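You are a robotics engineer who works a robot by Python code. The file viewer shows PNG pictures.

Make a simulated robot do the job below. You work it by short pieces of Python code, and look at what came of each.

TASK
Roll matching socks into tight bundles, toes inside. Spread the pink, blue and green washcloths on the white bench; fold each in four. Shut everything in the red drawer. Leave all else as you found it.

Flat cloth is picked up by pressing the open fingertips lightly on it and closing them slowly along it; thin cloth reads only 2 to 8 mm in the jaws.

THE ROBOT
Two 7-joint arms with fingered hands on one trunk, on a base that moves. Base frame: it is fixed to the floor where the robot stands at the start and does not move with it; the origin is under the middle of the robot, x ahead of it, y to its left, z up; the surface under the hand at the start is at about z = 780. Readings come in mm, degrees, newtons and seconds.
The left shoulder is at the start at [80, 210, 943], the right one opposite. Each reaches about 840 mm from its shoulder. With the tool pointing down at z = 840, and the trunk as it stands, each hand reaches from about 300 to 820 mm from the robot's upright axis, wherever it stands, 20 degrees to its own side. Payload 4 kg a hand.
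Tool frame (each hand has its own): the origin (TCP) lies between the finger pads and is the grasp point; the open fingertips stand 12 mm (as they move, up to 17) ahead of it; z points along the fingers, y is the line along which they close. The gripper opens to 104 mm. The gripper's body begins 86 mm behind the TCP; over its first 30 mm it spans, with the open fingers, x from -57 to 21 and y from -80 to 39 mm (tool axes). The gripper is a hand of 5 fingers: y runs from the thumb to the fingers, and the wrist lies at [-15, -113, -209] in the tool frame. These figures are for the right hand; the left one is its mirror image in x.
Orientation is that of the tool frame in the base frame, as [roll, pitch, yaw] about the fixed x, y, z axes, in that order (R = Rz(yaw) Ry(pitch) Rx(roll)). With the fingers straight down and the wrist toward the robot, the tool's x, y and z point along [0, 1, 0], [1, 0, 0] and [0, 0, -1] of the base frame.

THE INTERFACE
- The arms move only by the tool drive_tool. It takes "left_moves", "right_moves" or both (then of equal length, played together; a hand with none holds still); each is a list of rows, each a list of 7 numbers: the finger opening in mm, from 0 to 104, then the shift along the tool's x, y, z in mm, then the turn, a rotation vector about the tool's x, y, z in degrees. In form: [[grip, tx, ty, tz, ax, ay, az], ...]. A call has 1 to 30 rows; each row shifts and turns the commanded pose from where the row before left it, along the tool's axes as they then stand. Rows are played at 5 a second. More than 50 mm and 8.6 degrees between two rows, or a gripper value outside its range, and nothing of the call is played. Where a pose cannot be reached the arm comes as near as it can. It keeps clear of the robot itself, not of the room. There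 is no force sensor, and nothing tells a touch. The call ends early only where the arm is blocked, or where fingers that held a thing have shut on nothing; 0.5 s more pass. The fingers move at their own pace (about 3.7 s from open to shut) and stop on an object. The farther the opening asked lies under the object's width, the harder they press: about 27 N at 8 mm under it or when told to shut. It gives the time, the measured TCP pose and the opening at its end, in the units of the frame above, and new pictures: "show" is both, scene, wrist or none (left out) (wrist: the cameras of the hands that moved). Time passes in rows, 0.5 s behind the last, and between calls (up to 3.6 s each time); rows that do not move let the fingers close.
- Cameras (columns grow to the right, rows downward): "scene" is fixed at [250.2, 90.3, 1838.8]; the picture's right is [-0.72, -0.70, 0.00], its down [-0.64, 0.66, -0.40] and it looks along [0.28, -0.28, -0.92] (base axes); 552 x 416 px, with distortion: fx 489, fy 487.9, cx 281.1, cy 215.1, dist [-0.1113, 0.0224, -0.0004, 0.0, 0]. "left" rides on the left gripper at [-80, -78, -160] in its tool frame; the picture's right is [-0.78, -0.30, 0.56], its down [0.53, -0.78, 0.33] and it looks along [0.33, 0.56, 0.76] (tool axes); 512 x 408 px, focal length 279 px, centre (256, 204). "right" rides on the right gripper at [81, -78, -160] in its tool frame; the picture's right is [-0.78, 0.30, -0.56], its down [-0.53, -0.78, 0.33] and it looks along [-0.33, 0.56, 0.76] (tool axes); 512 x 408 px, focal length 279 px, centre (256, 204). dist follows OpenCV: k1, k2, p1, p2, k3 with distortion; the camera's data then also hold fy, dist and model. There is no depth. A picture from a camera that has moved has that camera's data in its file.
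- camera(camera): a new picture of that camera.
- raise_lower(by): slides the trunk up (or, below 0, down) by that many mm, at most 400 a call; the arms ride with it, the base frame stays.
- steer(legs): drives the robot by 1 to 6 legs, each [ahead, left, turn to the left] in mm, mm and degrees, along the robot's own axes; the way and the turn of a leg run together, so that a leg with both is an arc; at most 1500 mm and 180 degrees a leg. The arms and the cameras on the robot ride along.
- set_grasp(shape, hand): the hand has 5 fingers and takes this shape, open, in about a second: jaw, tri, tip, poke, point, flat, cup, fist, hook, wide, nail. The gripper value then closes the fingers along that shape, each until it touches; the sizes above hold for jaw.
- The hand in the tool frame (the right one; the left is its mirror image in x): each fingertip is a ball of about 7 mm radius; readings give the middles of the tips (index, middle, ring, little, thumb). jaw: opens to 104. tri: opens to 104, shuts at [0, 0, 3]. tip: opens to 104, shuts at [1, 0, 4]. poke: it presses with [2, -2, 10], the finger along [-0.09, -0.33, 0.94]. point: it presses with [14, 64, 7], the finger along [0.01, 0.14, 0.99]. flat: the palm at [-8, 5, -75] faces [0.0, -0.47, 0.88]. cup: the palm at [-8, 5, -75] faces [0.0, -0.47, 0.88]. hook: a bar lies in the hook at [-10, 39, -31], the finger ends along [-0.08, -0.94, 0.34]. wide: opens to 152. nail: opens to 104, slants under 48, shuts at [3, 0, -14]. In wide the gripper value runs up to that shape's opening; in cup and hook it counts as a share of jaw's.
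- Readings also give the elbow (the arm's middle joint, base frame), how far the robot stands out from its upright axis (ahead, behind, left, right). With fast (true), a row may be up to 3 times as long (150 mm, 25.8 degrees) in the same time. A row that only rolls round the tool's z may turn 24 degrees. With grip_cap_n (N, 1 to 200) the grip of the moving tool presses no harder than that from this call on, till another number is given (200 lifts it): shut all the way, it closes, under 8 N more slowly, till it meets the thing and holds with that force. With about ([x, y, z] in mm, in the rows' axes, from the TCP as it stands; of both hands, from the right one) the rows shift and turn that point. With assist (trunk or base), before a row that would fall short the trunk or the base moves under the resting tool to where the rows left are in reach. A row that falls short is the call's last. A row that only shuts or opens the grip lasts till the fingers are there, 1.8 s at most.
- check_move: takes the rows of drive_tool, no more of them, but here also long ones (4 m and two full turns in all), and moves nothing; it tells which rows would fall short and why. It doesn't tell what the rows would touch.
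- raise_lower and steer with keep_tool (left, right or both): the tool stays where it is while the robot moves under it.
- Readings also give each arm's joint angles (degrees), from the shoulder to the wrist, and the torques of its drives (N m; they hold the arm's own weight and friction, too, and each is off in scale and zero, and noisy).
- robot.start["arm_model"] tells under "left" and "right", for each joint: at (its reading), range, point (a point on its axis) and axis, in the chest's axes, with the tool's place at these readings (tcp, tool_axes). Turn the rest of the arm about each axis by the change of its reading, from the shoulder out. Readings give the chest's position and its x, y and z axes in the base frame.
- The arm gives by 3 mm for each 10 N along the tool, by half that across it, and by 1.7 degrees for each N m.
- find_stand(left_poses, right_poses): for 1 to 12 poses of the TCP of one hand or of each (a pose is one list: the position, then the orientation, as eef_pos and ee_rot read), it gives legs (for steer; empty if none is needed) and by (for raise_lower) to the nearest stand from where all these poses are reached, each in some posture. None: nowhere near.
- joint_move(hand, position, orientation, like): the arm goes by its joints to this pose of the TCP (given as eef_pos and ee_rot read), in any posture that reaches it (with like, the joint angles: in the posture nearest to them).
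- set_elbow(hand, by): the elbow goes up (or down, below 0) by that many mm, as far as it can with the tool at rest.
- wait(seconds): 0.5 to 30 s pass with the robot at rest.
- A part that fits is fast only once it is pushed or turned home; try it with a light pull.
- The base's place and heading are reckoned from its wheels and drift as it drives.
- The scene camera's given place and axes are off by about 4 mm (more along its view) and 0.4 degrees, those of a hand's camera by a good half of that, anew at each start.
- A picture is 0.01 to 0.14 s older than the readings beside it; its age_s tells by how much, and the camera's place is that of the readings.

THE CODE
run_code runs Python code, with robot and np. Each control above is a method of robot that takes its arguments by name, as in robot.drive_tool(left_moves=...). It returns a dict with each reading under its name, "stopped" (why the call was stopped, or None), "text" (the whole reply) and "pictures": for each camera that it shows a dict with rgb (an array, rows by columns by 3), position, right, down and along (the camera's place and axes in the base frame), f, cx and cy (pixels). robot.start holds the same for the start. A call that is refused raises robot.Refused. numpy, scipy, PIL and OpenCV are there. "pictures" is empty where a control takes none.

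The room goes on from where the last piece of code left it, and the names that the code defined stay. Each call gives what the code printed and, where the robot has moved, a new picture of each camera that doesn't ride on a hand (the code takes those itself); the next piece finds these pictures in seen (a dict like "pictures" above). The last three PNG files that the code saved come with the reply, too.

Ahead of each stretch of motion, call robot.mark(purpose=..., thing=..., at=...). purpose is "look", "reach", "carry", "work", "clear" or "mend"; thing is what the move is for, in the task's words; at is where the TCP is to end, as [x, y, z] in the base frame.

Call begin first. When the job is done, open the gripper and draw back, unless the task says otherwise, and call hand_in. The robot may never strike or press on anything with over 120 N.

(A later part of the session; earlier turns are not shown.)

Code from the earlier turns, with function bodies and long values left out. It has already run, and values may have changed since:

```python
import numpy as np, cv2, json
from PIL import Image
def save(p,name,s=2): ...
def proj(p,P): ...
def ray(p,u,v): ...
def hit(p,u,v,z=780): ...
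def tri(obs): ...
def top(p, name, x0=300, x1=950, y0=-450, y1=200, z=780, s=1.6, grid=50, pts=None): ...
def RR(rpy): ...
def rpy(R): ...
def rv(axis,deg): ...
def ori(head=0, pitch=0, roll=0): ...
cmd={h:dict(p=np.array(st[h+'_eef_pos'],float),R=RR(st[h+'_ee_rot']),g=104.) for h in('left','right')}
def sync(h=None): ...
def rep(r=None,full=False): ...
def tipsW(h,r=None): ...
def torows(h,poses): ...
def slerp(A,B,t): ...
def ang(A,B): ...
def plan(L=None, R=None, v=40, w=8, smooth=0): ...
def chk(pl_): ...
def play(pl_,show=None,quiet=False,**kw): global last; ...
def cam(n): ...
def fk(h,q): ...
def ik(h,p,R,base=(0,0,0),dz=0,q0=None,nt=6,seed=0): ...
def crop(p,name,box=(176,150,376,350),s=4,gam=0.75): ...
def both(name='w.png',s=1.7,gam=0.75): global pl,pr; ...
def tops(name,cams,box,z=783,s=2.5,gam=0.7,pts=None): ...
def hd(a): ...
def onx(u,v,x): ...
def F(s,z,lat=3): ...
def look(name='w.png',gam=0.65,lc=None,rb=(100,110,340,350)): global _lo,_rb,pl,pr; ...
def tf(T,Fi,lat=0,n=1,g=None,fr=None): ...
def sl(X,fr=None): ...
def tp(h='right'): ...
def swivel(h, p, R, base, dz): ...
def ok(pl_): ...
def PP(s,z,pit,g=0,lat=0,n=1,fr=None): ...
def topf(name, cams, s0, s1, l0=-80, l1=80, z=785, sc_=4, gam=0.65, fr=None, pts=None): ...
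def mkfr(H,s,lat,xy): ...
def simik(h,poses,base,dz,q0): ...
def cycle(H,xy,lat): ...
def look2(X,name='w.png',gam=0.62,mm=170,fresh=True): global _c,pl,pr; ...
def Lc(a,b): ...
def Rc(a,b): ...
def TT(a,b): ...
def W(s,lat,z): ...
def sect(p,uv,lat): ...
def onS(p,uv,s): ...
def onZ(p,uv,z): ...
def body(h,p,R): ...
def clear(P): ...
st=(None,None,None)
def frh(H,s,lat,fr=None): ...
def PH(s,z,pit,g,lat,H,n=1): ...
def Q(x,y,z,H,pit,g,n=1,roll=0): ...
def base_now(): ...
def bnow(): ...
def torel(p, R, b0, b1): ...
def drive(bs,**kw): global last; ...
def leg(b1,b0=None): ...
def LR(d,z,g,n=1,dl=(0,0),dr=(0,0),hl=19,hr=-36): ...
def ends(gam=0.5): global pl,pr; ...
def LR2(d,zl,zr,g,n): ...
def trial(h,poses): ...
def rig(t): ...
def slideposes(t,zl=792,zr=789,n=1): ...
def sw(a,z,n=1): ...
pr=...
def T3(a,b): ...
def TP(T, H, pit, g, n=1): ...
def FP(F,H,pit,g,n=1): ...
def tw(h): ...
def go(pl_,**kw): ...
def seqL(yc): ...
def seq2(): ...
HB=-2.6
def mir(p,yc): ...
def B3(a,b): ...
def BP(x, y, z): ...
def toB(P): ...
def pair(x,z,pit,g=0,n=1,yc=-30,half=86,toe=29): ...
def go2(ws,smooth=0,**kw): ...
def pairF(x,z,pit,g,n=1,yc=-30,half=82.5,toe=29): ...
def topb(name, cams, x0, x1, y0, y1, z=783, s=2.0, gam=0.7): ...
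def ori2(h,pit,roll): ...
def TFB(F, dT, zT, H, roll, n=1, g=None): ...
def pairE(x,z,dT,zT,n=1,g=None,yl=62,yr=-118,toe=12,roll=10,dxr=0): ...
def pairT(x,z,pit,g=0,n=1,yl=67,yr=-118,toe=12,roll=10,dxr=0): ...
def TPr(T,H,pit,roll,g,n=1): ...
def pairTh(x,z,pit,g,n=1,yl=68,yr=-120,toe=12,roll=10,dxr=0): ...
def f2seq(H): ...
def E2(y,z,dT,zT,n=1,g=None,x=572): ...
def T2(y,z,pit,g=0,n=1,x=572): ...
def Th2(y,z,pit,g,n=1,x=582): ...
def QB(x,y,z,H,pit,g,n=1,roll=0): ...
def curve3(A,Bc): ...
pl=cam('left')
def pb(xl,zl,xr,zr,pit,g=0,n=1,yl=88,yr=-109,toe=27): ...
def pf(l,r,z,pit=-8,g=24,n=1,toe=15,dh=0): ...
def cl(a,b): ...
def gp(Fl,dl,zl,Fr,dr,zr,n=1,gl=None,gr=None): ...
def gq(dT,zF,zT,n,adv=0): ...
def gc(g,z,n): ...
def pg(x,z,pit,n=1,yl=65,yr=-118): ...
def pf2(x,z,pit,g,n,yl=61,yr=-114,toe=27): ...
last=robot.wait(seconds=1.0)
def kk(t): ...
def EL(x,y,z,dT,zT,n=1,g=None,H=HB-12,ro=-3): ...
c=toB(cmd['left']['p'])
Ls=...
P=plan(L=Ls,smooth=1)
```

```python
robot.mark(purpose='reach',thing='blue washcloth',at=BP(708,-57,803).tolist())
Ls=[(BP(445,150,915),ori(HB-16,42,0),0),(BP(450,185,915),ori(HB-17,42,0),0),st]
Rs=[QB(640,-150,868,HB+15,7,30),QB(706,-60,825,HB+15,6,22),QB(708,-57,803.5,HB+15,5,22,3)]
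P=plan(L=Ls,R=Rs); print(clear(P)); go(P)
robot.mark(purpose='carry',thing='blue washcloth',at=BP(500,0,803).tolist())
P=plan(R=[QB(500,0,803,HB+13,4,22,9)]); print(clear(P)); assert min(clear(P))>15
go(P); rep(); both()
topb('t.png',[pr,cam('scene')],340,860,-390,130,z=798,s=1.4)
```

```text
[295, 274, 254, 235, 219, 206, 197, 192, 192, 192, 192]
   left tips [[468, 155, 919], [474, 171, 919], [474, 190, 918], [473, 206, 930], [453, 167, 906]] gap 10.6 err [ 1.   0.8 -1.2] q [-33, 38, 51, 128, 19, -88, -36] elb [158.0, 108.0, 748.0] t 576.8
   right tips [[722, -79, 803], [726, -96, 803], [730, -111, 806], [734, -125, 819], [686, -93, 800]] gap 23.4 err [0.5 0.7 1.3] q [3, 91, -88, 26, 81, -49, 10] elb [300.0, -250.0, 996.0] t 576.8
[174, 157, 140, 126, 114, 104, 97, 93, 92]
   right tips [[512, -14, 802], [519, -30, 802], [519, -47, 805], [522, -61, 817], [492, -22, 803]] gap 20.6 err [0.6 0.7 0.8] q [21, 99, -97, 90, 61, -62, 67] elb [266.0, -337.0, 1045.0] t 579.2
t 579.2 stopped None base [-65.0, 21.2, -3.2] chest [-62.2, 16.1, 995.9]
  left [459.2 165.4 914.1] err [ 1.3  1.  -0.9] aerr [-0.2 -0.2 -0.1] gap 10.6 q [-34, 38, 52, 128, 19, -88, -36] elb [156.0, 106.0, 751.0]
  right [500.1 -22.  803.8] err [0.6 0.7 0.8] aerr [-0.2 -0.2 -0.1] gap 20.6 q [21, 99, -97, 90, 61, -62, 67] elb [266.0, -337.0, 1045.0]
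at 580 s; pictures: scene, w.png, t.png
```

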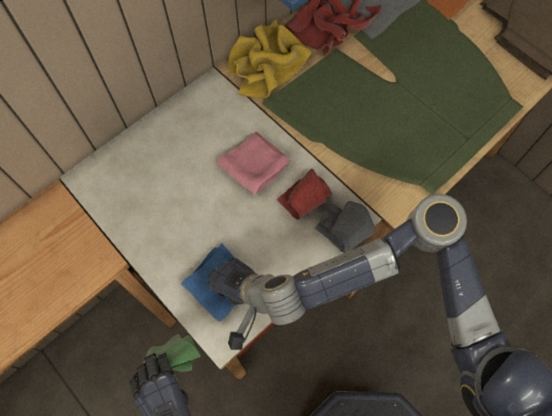

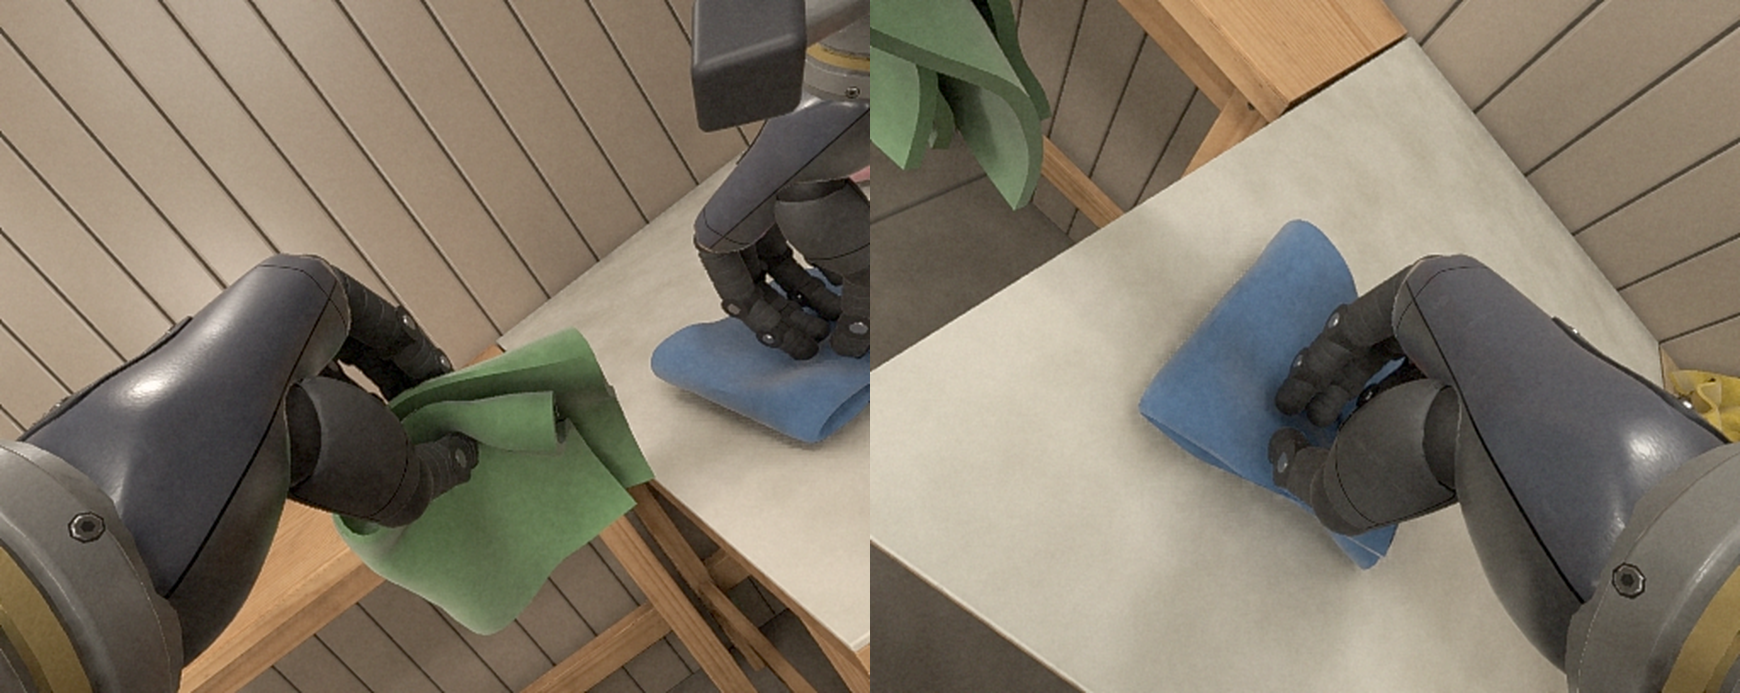

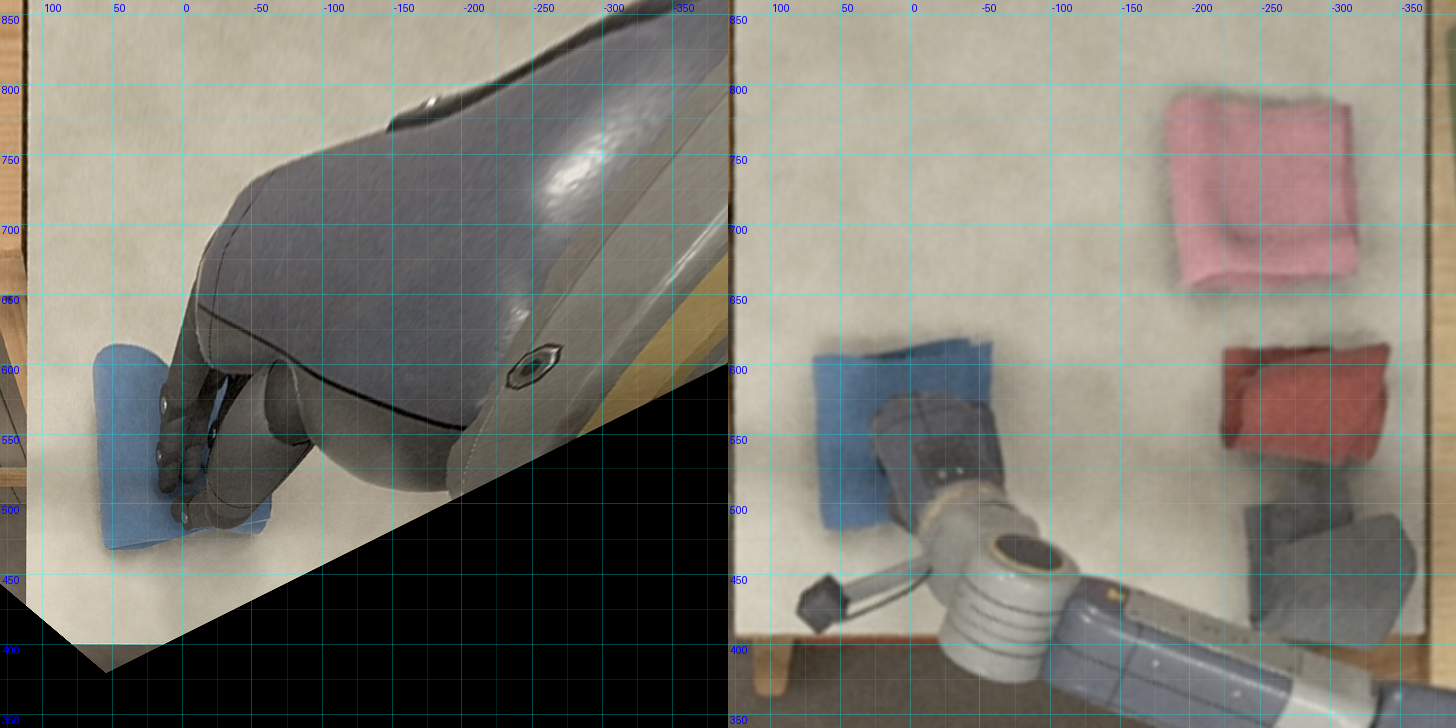

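```python
robot.mark(purpose='reach',thing='pink washcloth',at=BP(696,-248,803).tolist())
Rs=[QB(506,-4,838,HB+13,4,24,2),QB(600,-125,862,HB+12,5,26),QB(690,-240,838,HB+10,5,26),QB(696,-248,815,HB+10,4,26,1),QB(696,-248,803,HB+10,4,26,2)]
P=plan(R=Rs,smooth=1); print(clear(P)); go(P)
robot.mark(purpose='carry',thing='pink washcloth',at=BP(520,-140,803).tolist())
P=plan(R=[QB(690,-170,803,HB+10,4,26,4),QB(660,-141,803,HB+10,4,26,2),QB(520,-140,803,HB+8,4,26,7)],smooth=1); print(clear(P))
go(P); rep(); both()
topb('t.png',[pr,cam('scene')],340,860,-390,130,z=798,s=1.4)
```

```text
[92, 100, 120, 148, 180, 212, 243, 275, 308, 335, 348, 351, 351]
   right tips [[703, -269, 804], [706, -287, 803], [708, -303, 807], [710, -319, 820], [663, -280, 800]] gap 25.3 err [0.1 1.2 2.4] q [25, 90, -85, 34, 87, -51, -3] elb [259.0, -357.0, 993.0] t 582.6
[332, 314, 295, 276, 257, 241, 231, 225, 220, 217, 215, 214, 215]
   right tips [[534, -155, 802], [536, -172, 803], [537, -188, 806], [539, -204, 819], [494, -164, 800]] gap 26.2 err [1.3 1.1 1.9] q [42, 98, -95, 94, 65, -55, 54] elb [198.0, -423.0, 1039.0] t 585.7
t 585.7 stopped None base [-65.0, 21.2, -3.2] chest [-62.4, 15.8, 996.0]
  left [459.1 165.1 914.2] err [ 1.2  0.7 -0.8] aerr [-0.2 -0.2 -0.2] gap 10.6 q [-34, 38, 52, 128, 19, -88, -36] elb [155.0, 106.0, 750.0]
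  right [ 514.4 -162.3  804.9] err [1.3 1.1 1.9] aerr [ 0.1 -0.4  0.2] gap 26.2 q [42, 98, -95, 94, 65, -55, 54] elb [198.0, -423.0, 1039.0]
at 586 s; pictures: scene, w.png, t.png
```

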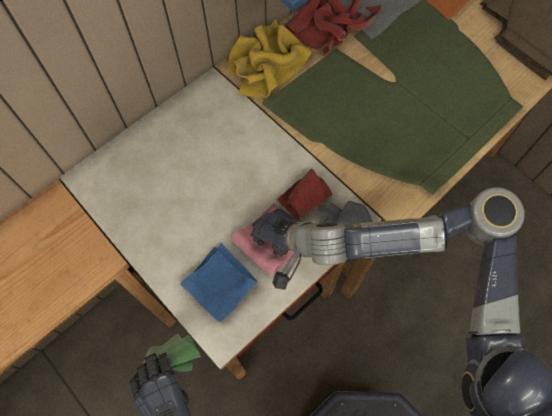

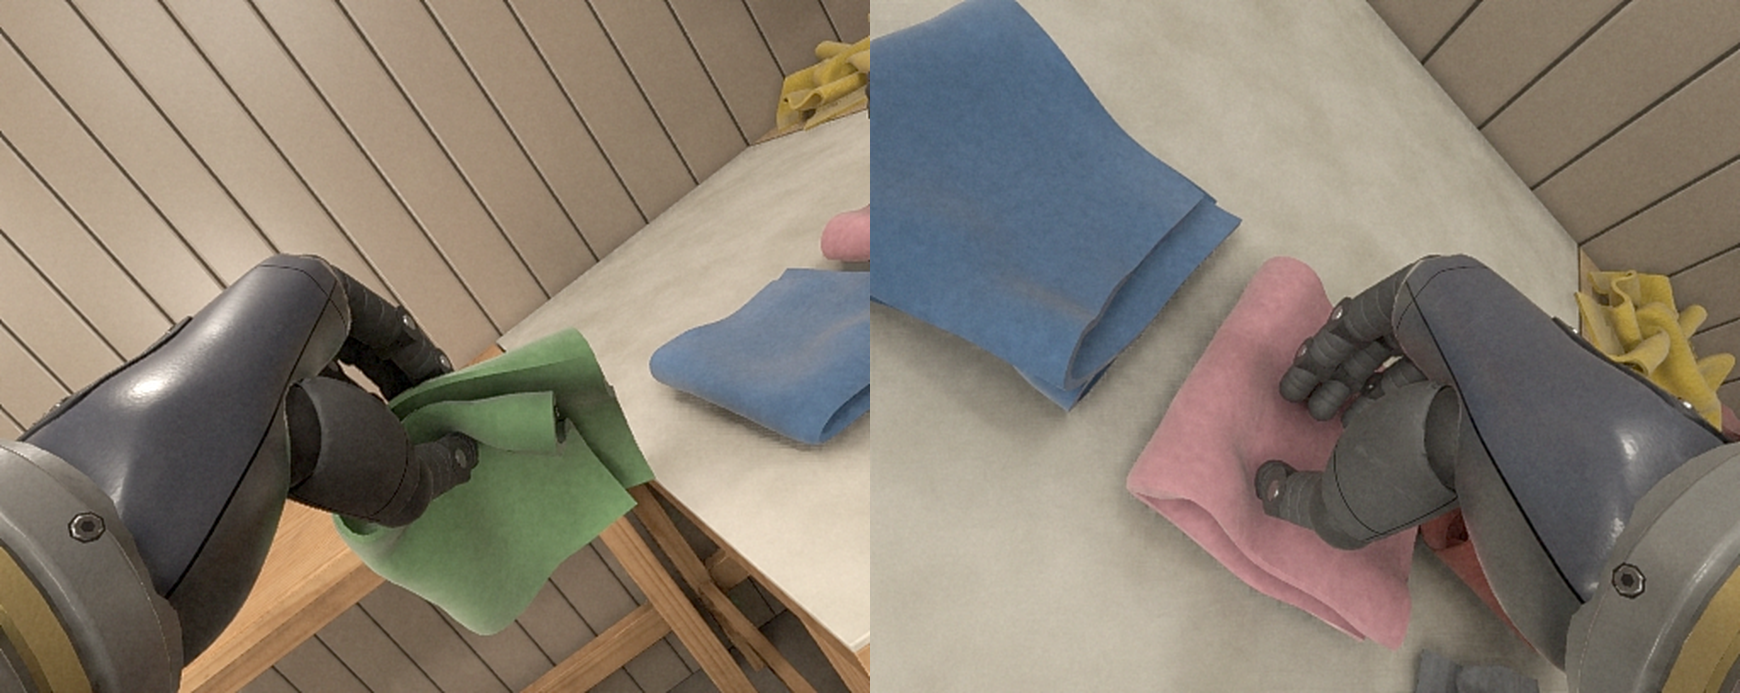

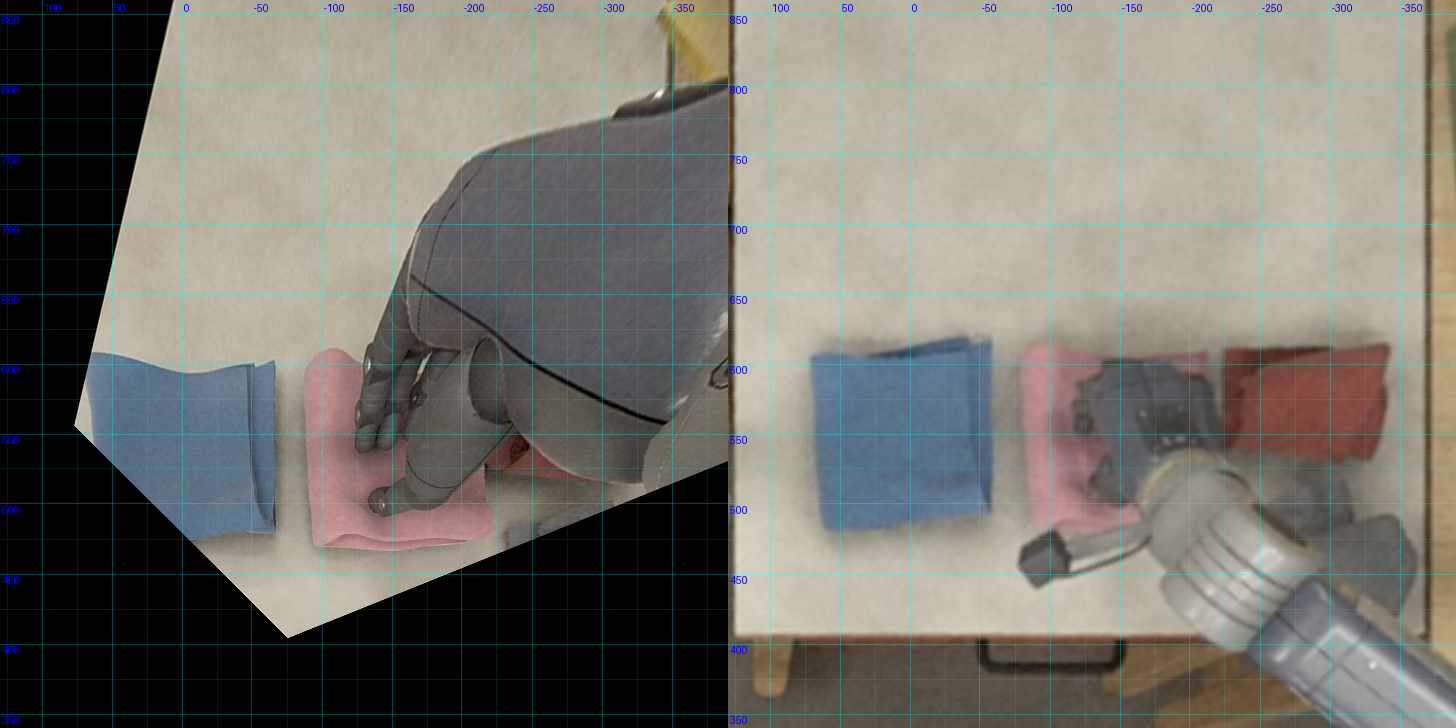

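```python
am=robot.start['arm_model']['right']
print([ (j['range']) for j in am['joints']] if 'joints' in am else am)
b0=bnow()
def chk_at(h,poses,b1):
    W=[torel(p[0],p[1],b0,b1)+(p[2],) for p in poses]
    rows=torows(h,W)
    r=robot.check_move(**{h+'_moves':rows}); print(r['text'][:700])
for b1 in[(-235,-20,-2.6),(-235,40,-2.6)]:
  for pit,H in((45,HB+8),(55,HB+8),(35,HB+8)):
    print('==',b1,pit,H)
    poses=[QB(450,-130,850,H,20,30),QB(340,-110,760,H,pit,30)]+[QB(x,-97,690,H,pit,0) for x in(378,300,250,200,175,150,125,100,75)]
    chk_at('right',poses,b1)
```

```text
{'at': [68.93, 75.53, -52.02, 109.1, 67.01, -97.67, 25.59], 'range': [[-107.0, 107.0], [-66.0, 124.0], [-147.0, 147.0], [2.0, 147.0], [-164.0, 164.0], [-115.0, 115.0], [-172.0, 172.0]], 'point': [[78.0, -208.2, 70.6], [78.2, -208.4, 0.6], [109.5, -289.7, -21.7], [167.0, -482.4, -85.6], [215.9, -425.0, -22.9], [344.8, -337.5, 108.8], [387.1, -337.7, 53.0]], 'axis': [[0.0019, -0.0017, -1.0], [-0.9331, -0.3595, -0.0012], [0.3486, -0.904, -0.2476], [-0.505, -0.4036, 0.7629], [0.6321, 0.4289, 0.6453], [0.3438, -0.9016, 0.2625], [0.6038, -0.0019, -0.7971]], 'slides': [False, False, False, False, False, False, False], 'tcp': [458.8, -323.0, -100.2], 'tool_axes': [[0.0005, 1.0, -0.0019], [1.0, -0.0005, 0.0025], [0.0025, -0.0019, -1.0]]}
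== (-235, -20, -2.6) 45 5.4
every row is in reach
right fingertips at the last pose, as now bent (base frame): [[257.0, -54.0, 701.0], [258.0, -71.0, 701.0], [257.0, -89.0, 703.0], [251.0, -104.0, 713.0], [228.0, -63.0, 672.0]]
== (-235, -20, -2.6) 55 5.4
every row is in reach
right fingertips at the last pose, as now bent (base frame): [[254.0, -55.0, 703.0], [256.0, -72.0, 703.0], [254.0, -89.0, 706.0], [246.0, -104.0, 714.0], [231.0, -63.0, 670.0]]
== (-235, -20, -2.6) 35 5.4
every row is in reach
right fingertips at the last pose, as now bent (base frame): [[258.0, -54.0, 697.0], [260.0, -71.0, 697.0], [259.0, -88.0, 701.0], [255.0, -104.0, 712.0], [225.0, -63.0, 675.0]]
== (-235, 40, -2.6) 45 5.4
every row is in reach
right fingertips at the last pose, as now bent (base frame): [[256.0, -114.0, 701.0], [257.0, -131.0, 701.0], [256.0, -149.0, 703.0], [250.0, -164.0, 713.0], [227.0, -123.0, 672.0]]
== (-235, 40, -2.6) 55 5.4
right hand would fall short: row 6, 7, 8, 9, 10, 11 (row 6: joint 3 at its end (1 is at the shoulder); short by 12.0 mm and 0.0 degrees; another posture of the arm reaches the last pose; with assist the robot looks for a place from which the rows are in reach)
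right fingertips at the last pose, as now bent (base frame): [[254.0, -115.0, 703.0], [255.0, -132.0, 704.0], [253.0, -149.0, 706.0], [246.0, -164.0, 714.0], [230.0, -123.0, 670.0]]
== (-235, 40, -2.6) 35 5.4
every row is in reach
right fingertips at the last pose, as now bent (base frame): [[257.0, -114.0, 697.0], [259.0, -131.0, 697.0], [258.0, -148.0, 701.0], [254.0, -164.0, 712.0], [224.0, -123.0, 675.0]]
at 586 s; pictures: scene
```

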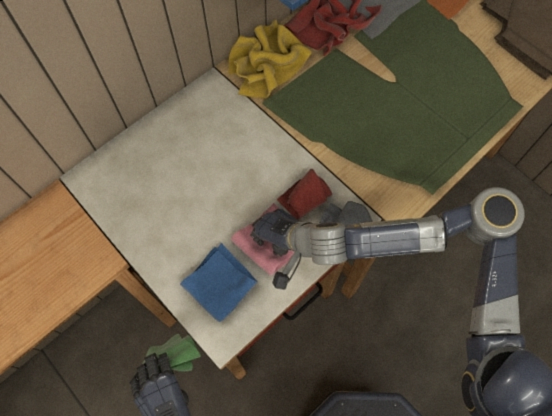

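```python
BD=(-235,-20,-2.6)
w=QB(335,-105,850,HB+8,32,34); e=torel(w[0],w[1],b0,BD); print(toB(e[0]))
robot.mark(purpose='reach',thing='red drawer',at=w[0].tolist())
P=plan(R=[QB(517,-137,832,HB+8,8,28,2),(e[0],e[1],34)],smooth=1); print(clear(P)); go(P)
r=drive([BD]); rep(); both()
```

```text
[502.1 -62.1 850. ]
[215, 211, 193, 170, 149, 129]
   right tips [[520, -76, 859], [522, -93, 859], [520, -110, 862], [518, -125, 874], [479, -86, 834]] gap 34.6 err [-0.5  0.6 -0.1] q [37, 91, -98, 113, 18, -67, 89] elb [221.0, -406.0, 1008.0] t 588.0
[[-168.  -50.    1.]] None [-234.6, -26.5, -2.5] 590.1
t 590.1 stopped None base [-234.6, -26.5, -2.5] chest [-232.4, -24.5, 998.3]
  left [287.4 130.8 913.9] err [0. 0. 0.] aerr [0. 0. 0.] gap 10.6 q [-34, 37, 52, 128, 20, -87, -36] elb [-19.0, 69.0, 751.0]
  right [ 329.6 -117.9  849.7] err [0. 0. 0.] aerr [0. 0. 0.] gap 34.6 q [37, 91, -98, 112, 18, -66, 89] elb [55.0, -443.0, 1007.0]
at 590 s; pictures: scene, w.png
```

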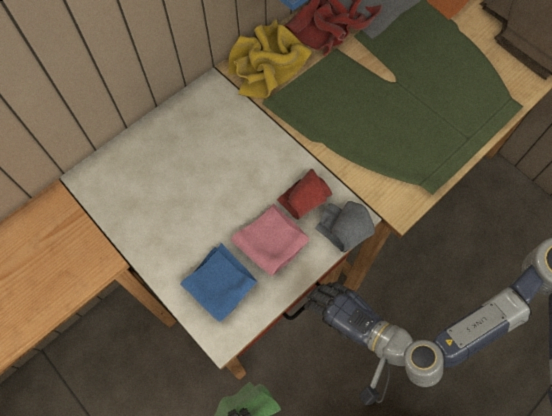

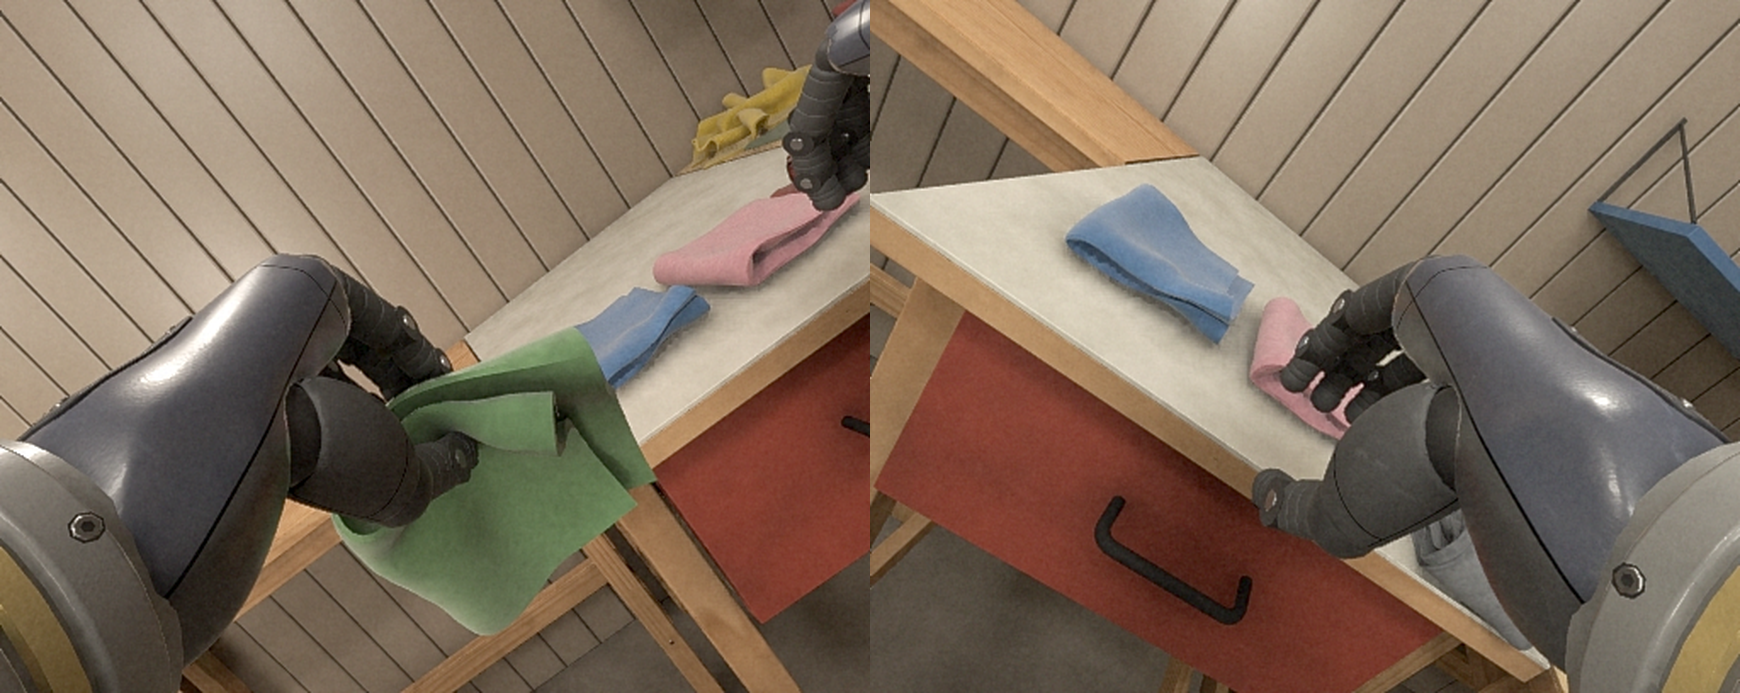

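```python
pr1=pr; pl1=pl
X,e=tri([(pl1,846/1.7-.5,421/1.7-.5),(pr1,(1119-870)/1.7-.5,500/1.7-.5)]); print('left post root',np.round(toB(X)),e)
X,e=tri([(pl1,762/1.7-.5,622/1.7-.5),(pr1,(876-870)/1.7-.5,486/1.7-.5)]); print('front lower left',np.round(toB(X)),e)
robot.mark(purpose='reach',thing='red drawer',at=BP(325,-108,730).tolist())
P=plan(R=[QB(322,-108,730,HB+6,45,34)]); print(clear(P)); go(P); rep(); both()
```

```text
left post root [415. -74. 684.] [[0.9, 0.4], [0.3, -0.8]]
front lower left [421.  62. 569.] [[0.8, 0.6], [0.5, -0.9]]
[138, 155, 178, 205]
   right tips [[337, -115, 744], [338, -132, 744], [336, -150, 746], [330, -165, 758], [302, -124, 711]] gap 34.7 err [ 0.5 -0.4  0.3] q [38, 68, -120, 105, -29, -72, 110] elb [41.0, -432.0, 896.0] t 592.3
t 592.3 stopped None base [-234.6, -26.5, -2.5] chest [-232.8, -24.5, 998.4]
  left [287.1 130.8 914. ] err [-0.3  0.   0.1] aerr [-0.  -0.1  0. ] gap 10.6 q [-34, 37, 52, 128, 20, -87, -36] elb [-19.0, 69.0, 751.0]
  right [ 317.3 -122.9  730.3] err [ 0.5 -0.4  0.3] aerr [ 0.1  0.1 -0.1] gap 34.7 q [38, 68, -120, 105, -29, -72, 110] elb [41.0, -432.0, 896.0]
at 592 s; pictures: scene, w.png
```

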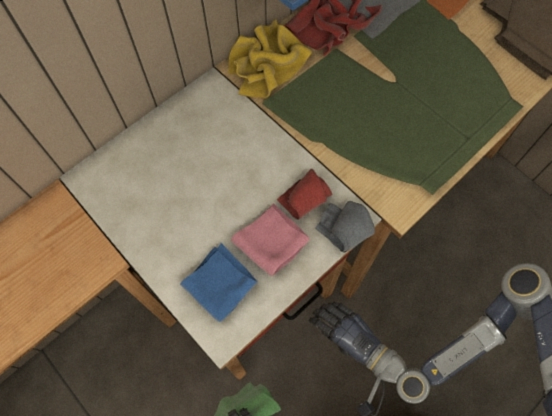

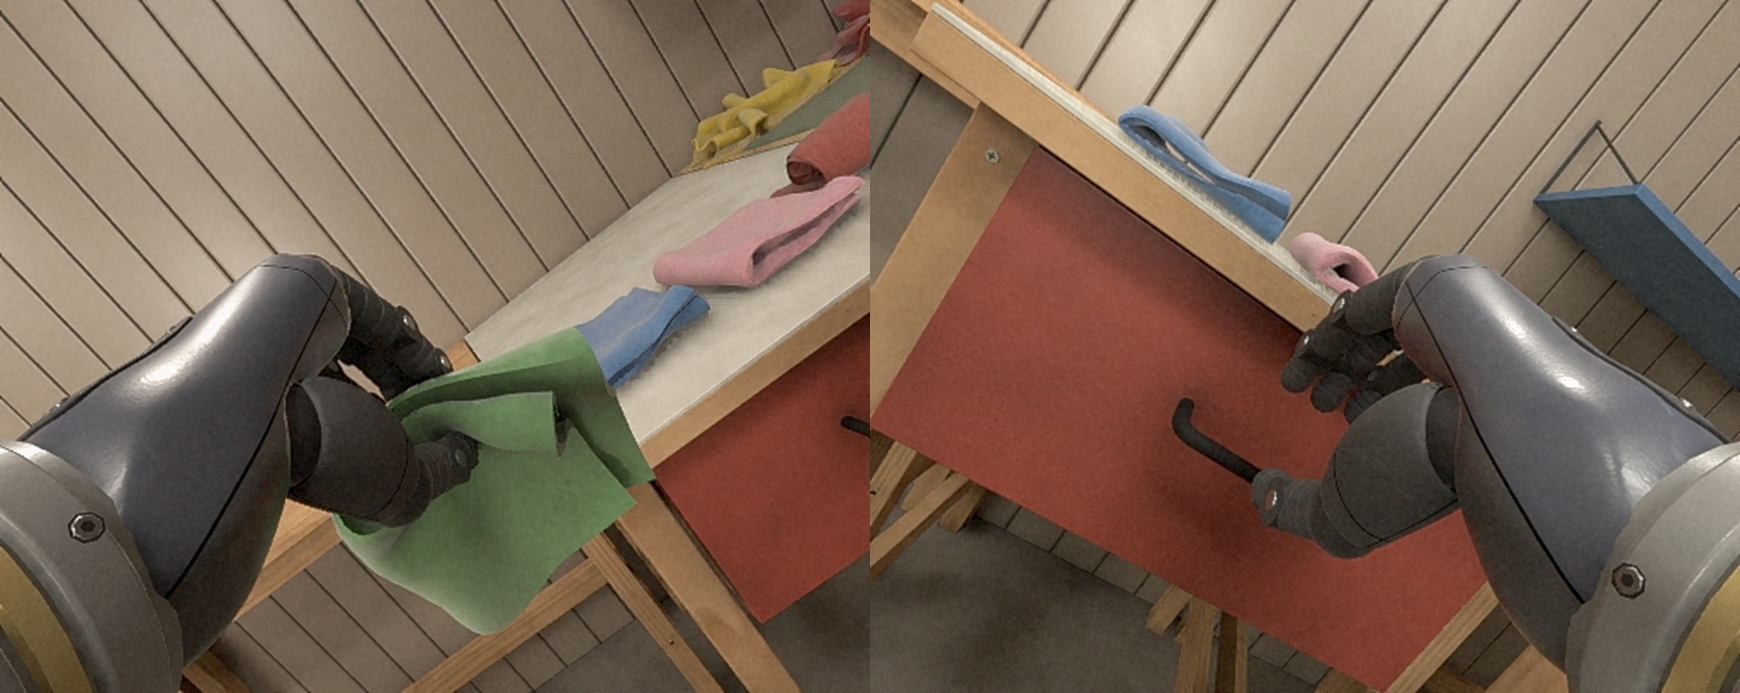

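```python
def px(p,u,v,right=True): return (p,(u-(870 if right else 0))/1.7-.5,v/1.7-.5)
def t2(a,b,extra=[]):
    X,e=tri([px(pr1,*a),px(pr,*b)]+extra); return np.round(toB(X),1),np.round(np.abs(e).max(),1)
print('post root',t2((1119,501),(1187,405),[px(pl1,847,421,False)]))
print('left bend',t2((1103,539),(1181,427)))
def ray_plane(p,u,v,axis,val):
    a=toB(hit(p,(u-870)/1.7-.5,v/1.7-.5,600)); c=toB(p['position']); d=a-c; return np.round(c+d*(val-c[axis])/d[axis],1)
for nm,p,uv in[('bar1',pr1,(1140,567)),('bar2',pr1,(1200,600)),('rb',pr1,(1238,617)),('rroot',pr1,(1246,581)),('lb',pr1,(1103,539)),('b3',pr,(1220,452)),('b4',pr,(1250,471))]:
    print(nm,ray_plane(p,*uv,2,684),ray_plane(p,*uv,2,680))
for nm,p,uv in[('TL',pr,(1039,146)),('BL',pr1,(876,486)),('BR',pr,(1378,691)),('Rtop',pr1,(1440,634)),('Ttop',pr,(1290,326)),('R',pr,(1485,580))]:
    print(nm,ray_plane(p,*uv,0,417))
print('bench edge',[ray_plane(pr1,*uv,2,780) for uv in((872,203),(1100,361),(1548,664))])
a=crop(pr1,None,(120,270,250,390),6,0.6); b=crop(pr,None,(150,200,280,320),6,0.6)
im=Image.new('RGB',(a.width*2,a.height)); im.paste(a,(0,0)); im.paste(b,(a.width,0)); im.save('z.png')
```

```text
post root (array([419.7, -76.4, 677.6]), np.float64(1.9))
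left bend (array([389. , -78.2, 676.3]), np.float64(1.2))
bar1 [ 379.3 -106.6  684. ] [ 382.5 -107.5  680. ]
bar2 [ 380.9 -150.9  684. ] [ 384.1 -152.5  680. ]
rb [ 384.4 -180.1  684. ] [ 387.6 -182.1  680. ]
rroot [ 412.2 -180.3  684. ] [ 415.9 -182.4  680. ]
lb [382.8 -78.4 684. ] [386.  -78.9 680. ]
b3 [371.3 -98.3 684. ] [ 379.9 -100.3  680. ]
b4 [ 370.7 -117.   684. ] [ 379.2 -119.7  680. ]
TL [417.   61.2 751.7]
BL [417.   60.7 573.1]
BR [ 417.  -317.1  566. ]
Rtop [ 417.  -321.4  735.3]
Ttop [417.  -96.6 751.6]
R [ 417.  -320.1  684.6]
bench edge [array([396.9, 111.2, 780. ]), array([395.9, -16.2, 780. ]), array([ 400. , -377.1,  780. ])]
at 592 s; pictures: z.png
```

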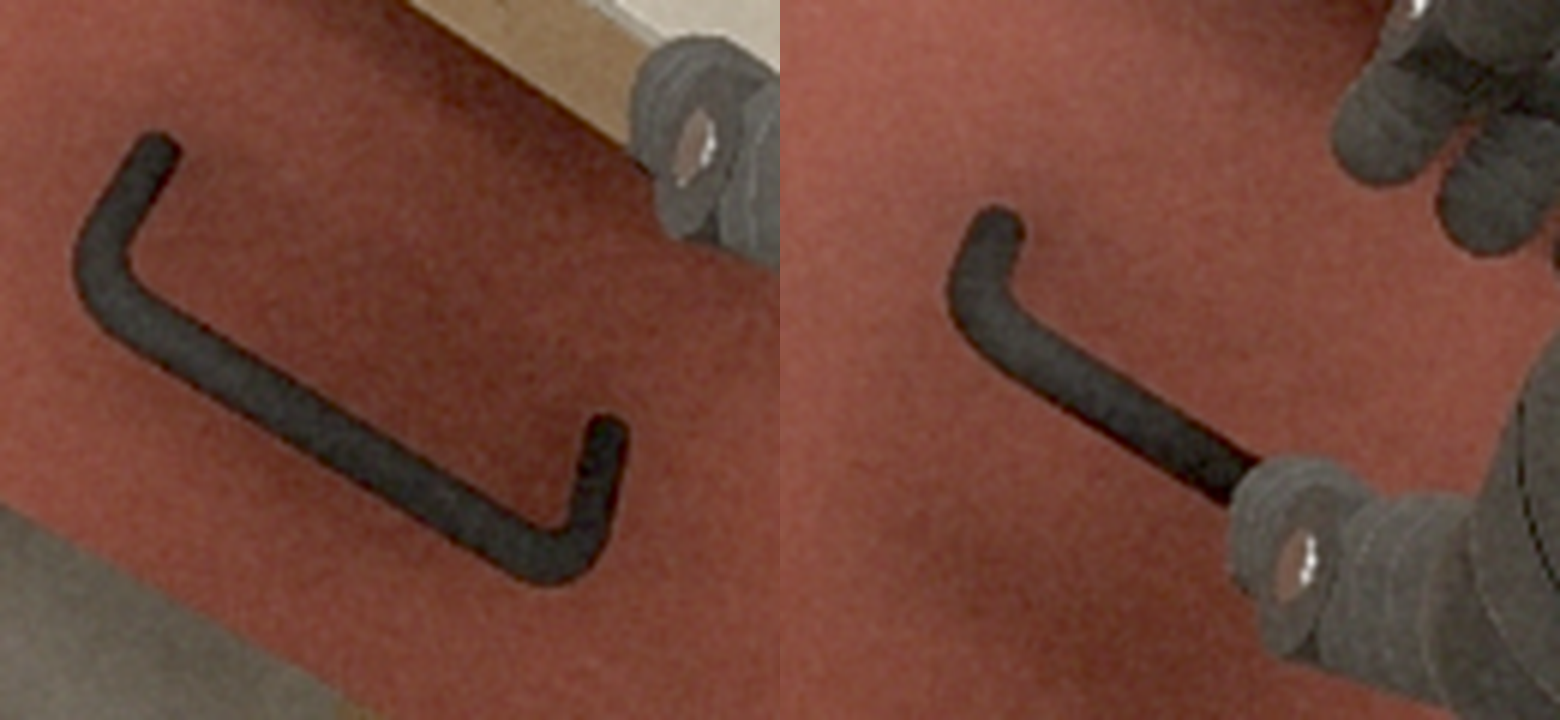

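```python
robot.mark(purpose='reach',thing='red drawer',at=BP(387,-123,675.5).tolist())
P=plan(R=[QB(360,-122,702,HB+3,45,29,2),QB(387,-123,675.5,HB+2,45,28,4)]); go(P)
both('g.png')
r=go(plan(R=[(None,None,0,5)]),grip_cap_n=25); rep(full=True)
robot.mark(purpose='work',thing='red drawer',at=BP(357,-123,675.5).tolist())
r=go(plan(R=[QB(357,-123,675.5,HB+2,45,0,5)])); rep(full=True); both()
```

```text
right tips [[399, -134, 688], [399, -151, 688], [397, -169, 692], [391, -183, 700], [368, -140, 659]] gap 29.4 err [0.5 0.1 0.3] q [32, 64, -118, 86, -32, -64, 116] elb [52.0, -406.0, 875.0] t 593.9
   right tips [[390, -134, 678], [389, -152, 679], [388, -169, 679], [379, -184, 690], [375, -140, 666]] gap 11.4 err [-0.9 -0.4 -2.1] q [32, 64, -119, 86, -32, -64, 117] elb [51.0, -406.0, 874.0] t 596.1
t 596.1 stopped None base [-234.6, -26.5, -2.5] chest [-232.4, -24.7, 999.1]
  left [287.2 130.6 914.1] err [-0.2 -0.2  0.2] aerr [-0.  -0.1  0. ] gap 10.6 q [-34, 37, 53, 128, 20, -87, -36] elb [-20.0, 69.0, 751.0]
    tips [[-6.2, 12.0, 4.5], [10.6, 12.6, 4.3], [28.3, 7.8, 0.9], [43.4, 10.2, -12.9], [-0.8, -10.2, 1.7]] tau [-0.51, 7.96, -1.99, 3.39, 0.83, 1.09, -0.06]
  right [ 380.1 -140.8  673.4] err [-0.9 -0.4 -2.1] aerr [-0.1  0.3  0.2] gap 11.4 q [32, 64, -119, 86, -32, -64, 117] elb [51.0, -406.0, 874.0]
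    tips [[6.8, 10.3, 3.4], [-11.5, 10.5, 1.9], [-27.7, 10.2, 1.8], [-43.0, 11.3, -12.1], [1.0, -8.9, 1.5]] tau [-0.18, 13.28, 9.1, 2.01, -2.86, -0.63, 0.17]
   right tips [[363, -133, 679], [361, -150, 680], [360, -166, 681], [352, -183, 690], [348, -139, 666]] gap 10.7 err [ 1.7 -0.7 -1.8] q [34, 63, -121, 91, -33, -69, 116] elb [43.0, -414.0, 871.0] t 597.5
t 597.5 stopped None base [-234.6, -26.5, -2.5] chest [-231.7, -24.5, 997.8]
  left [287.5 130.8 913.9] err [0.1 0.  0. ] aerr [0. 0. 0.] gap 10.6 q [-34, 37, 52, 128, 19, -87, -36] elb [-18.0, 69.0, 751.0]
    tips [[-6.2, 12.0, 4.5], [10.6, 12.6, 4.3], [28.3, 7.8, 0.9], [43.4, 10.2, -12.9], [-0.8, -10.2, 1.7]] tau [-0.26, 8.31, -2.06, 3.54, 0.78, 1.12, 0.01]
  right [ 352.8 -139.8  673.7] err [ 1.7 -0.7 -1.8] aerr [-0.1  0.2  0.3] gap 10.7 q [34, 63, -121, 91, -33, -69, 116] elb [43.0, -414.0, 871.0]
    tips [[6.8, 10.3, 3.4], [-10.3, 10.0, 1.6], [-26.5, 9.9, 0.1], [-43.0, 11.3, -12.1], [1.0, -8.9, 1.5]] tau [0.27, 10.99, 7.26, 2.94, -2.57, -0.91, 0.12]
at 598 s; pictures: scene, g.png, w.png
```

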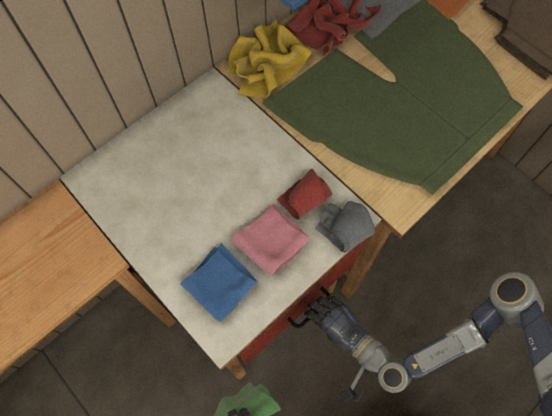

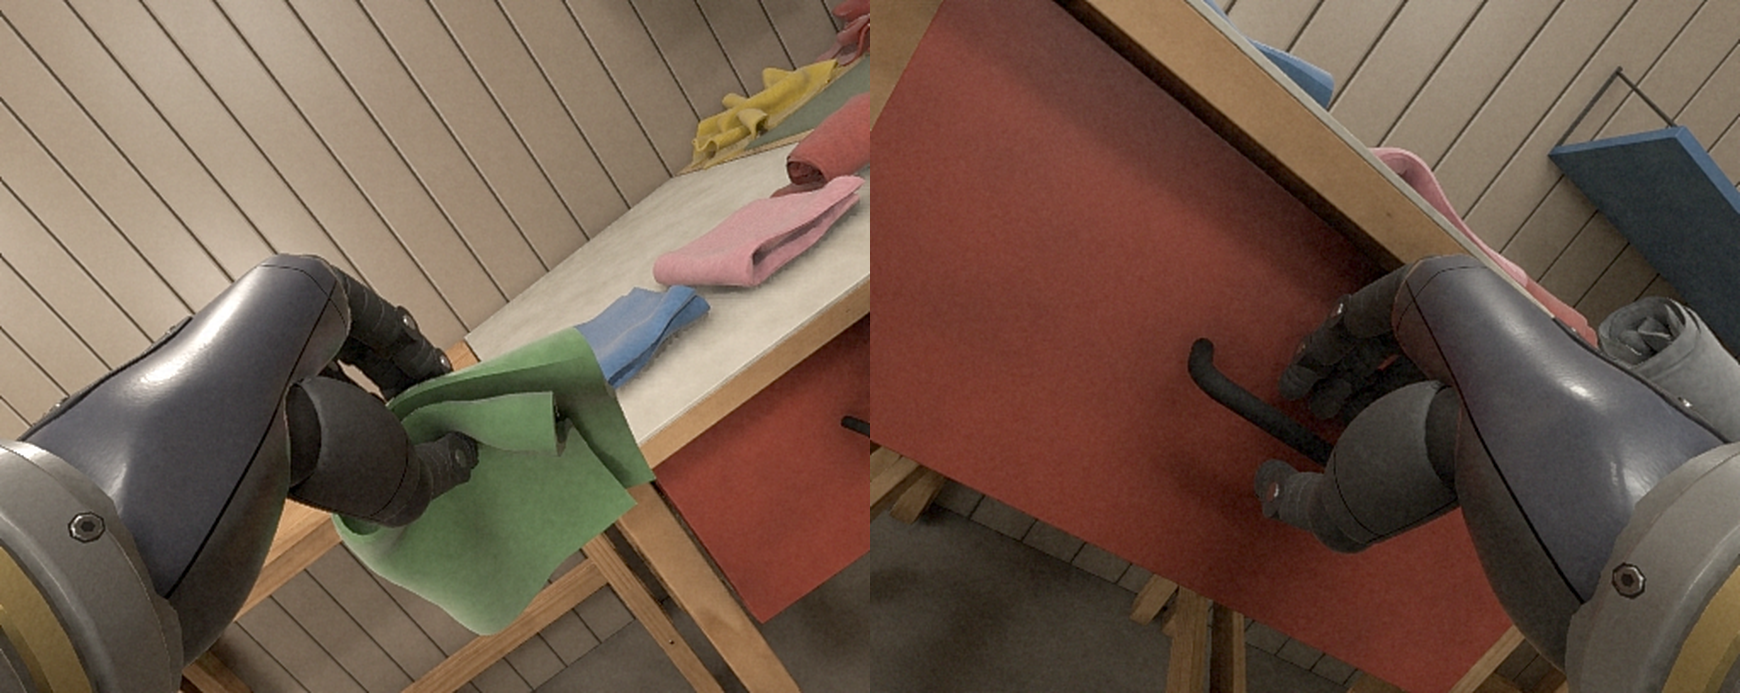

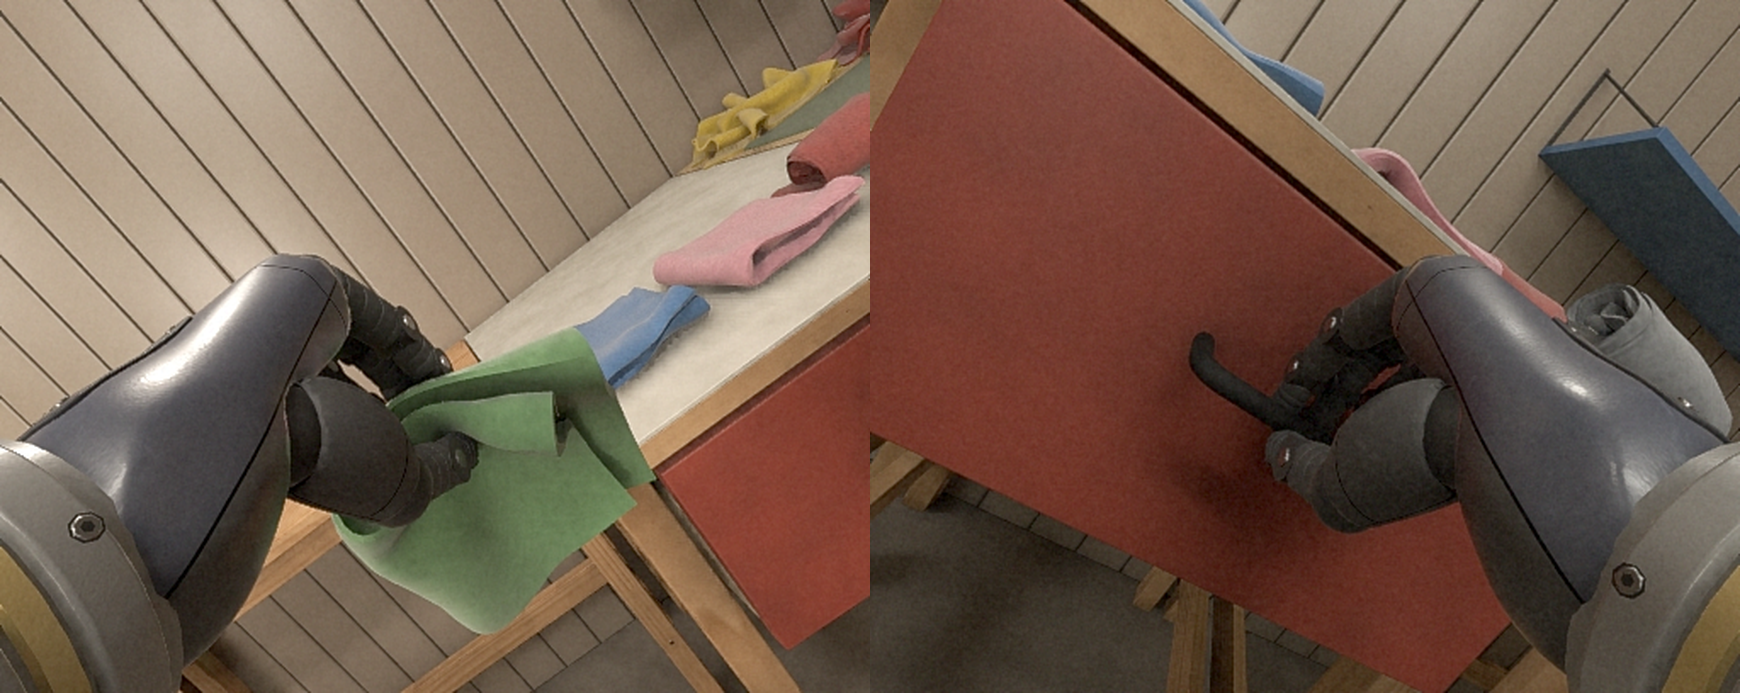

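```python
robot.mark(purpose='work',thing='red drawer',at=BP(185,-124,674).tolist())
r=go(plan(R=[QB(340,-123,674,HB+2,45,0,1),QB(185,-124.3,674,HB+2,45,0,8)])); rep(full=True); both()
```

```text
right tips [[189, -124, 679], [189, -141, 680], [188, -159, 681], [180, -174, 690], [175, -130, 667]] gap 10.1 err [ 1.   1.4 -0.5] q [43, 54, -144, 114, -48, -96, 113] elb [6.0, -426.0, 837.0] t 599.7
t 599.7 stopped None base [-234.6, -26.5, -2.5] chest [-232.5, -23.9, 997.9]
  left [287.2 131.4 914. ] err [-0.2  0.6  0.1] aerr [-0.  -0.1  0. ] gap 10.6 q [-34, 37, 52, 128, 19, -87, -36] elb [-18.0, 69.0, 751.0]
    tips [[-6.2, 12.0, 4.5], [10.6, 12.6, 4.3], [28.3, 7.8, 0.9], [43.4, 10.2, -12.9], [-0.8, -10.2, 1.7]] tau [-0.53, 7.85, -1.87, 3.19, 0.79, 1.11, 0.01]
  right [ 180.2 -131.2  673.5] err [ 1.   1.4 -0.5] aerr [-0.1  0.1  0.6] gap 10.1 q [43, 54, -144, 114, -48, -96, 113] elb [6.0, -426.0, 837.0]
    tips [[6.7, 10.1, 1.8], [-10.1, 11.0, 1.9], [-28.1, 10.6, 0.0], [-43.0, 11.3, -12.1], [1.7, -7.6, 0.9]] tau [2.54, 8.28, 4.11, 3.76, -2.21, -1.4, 0.07]
at 600 s; pictures: scene, w.png
```

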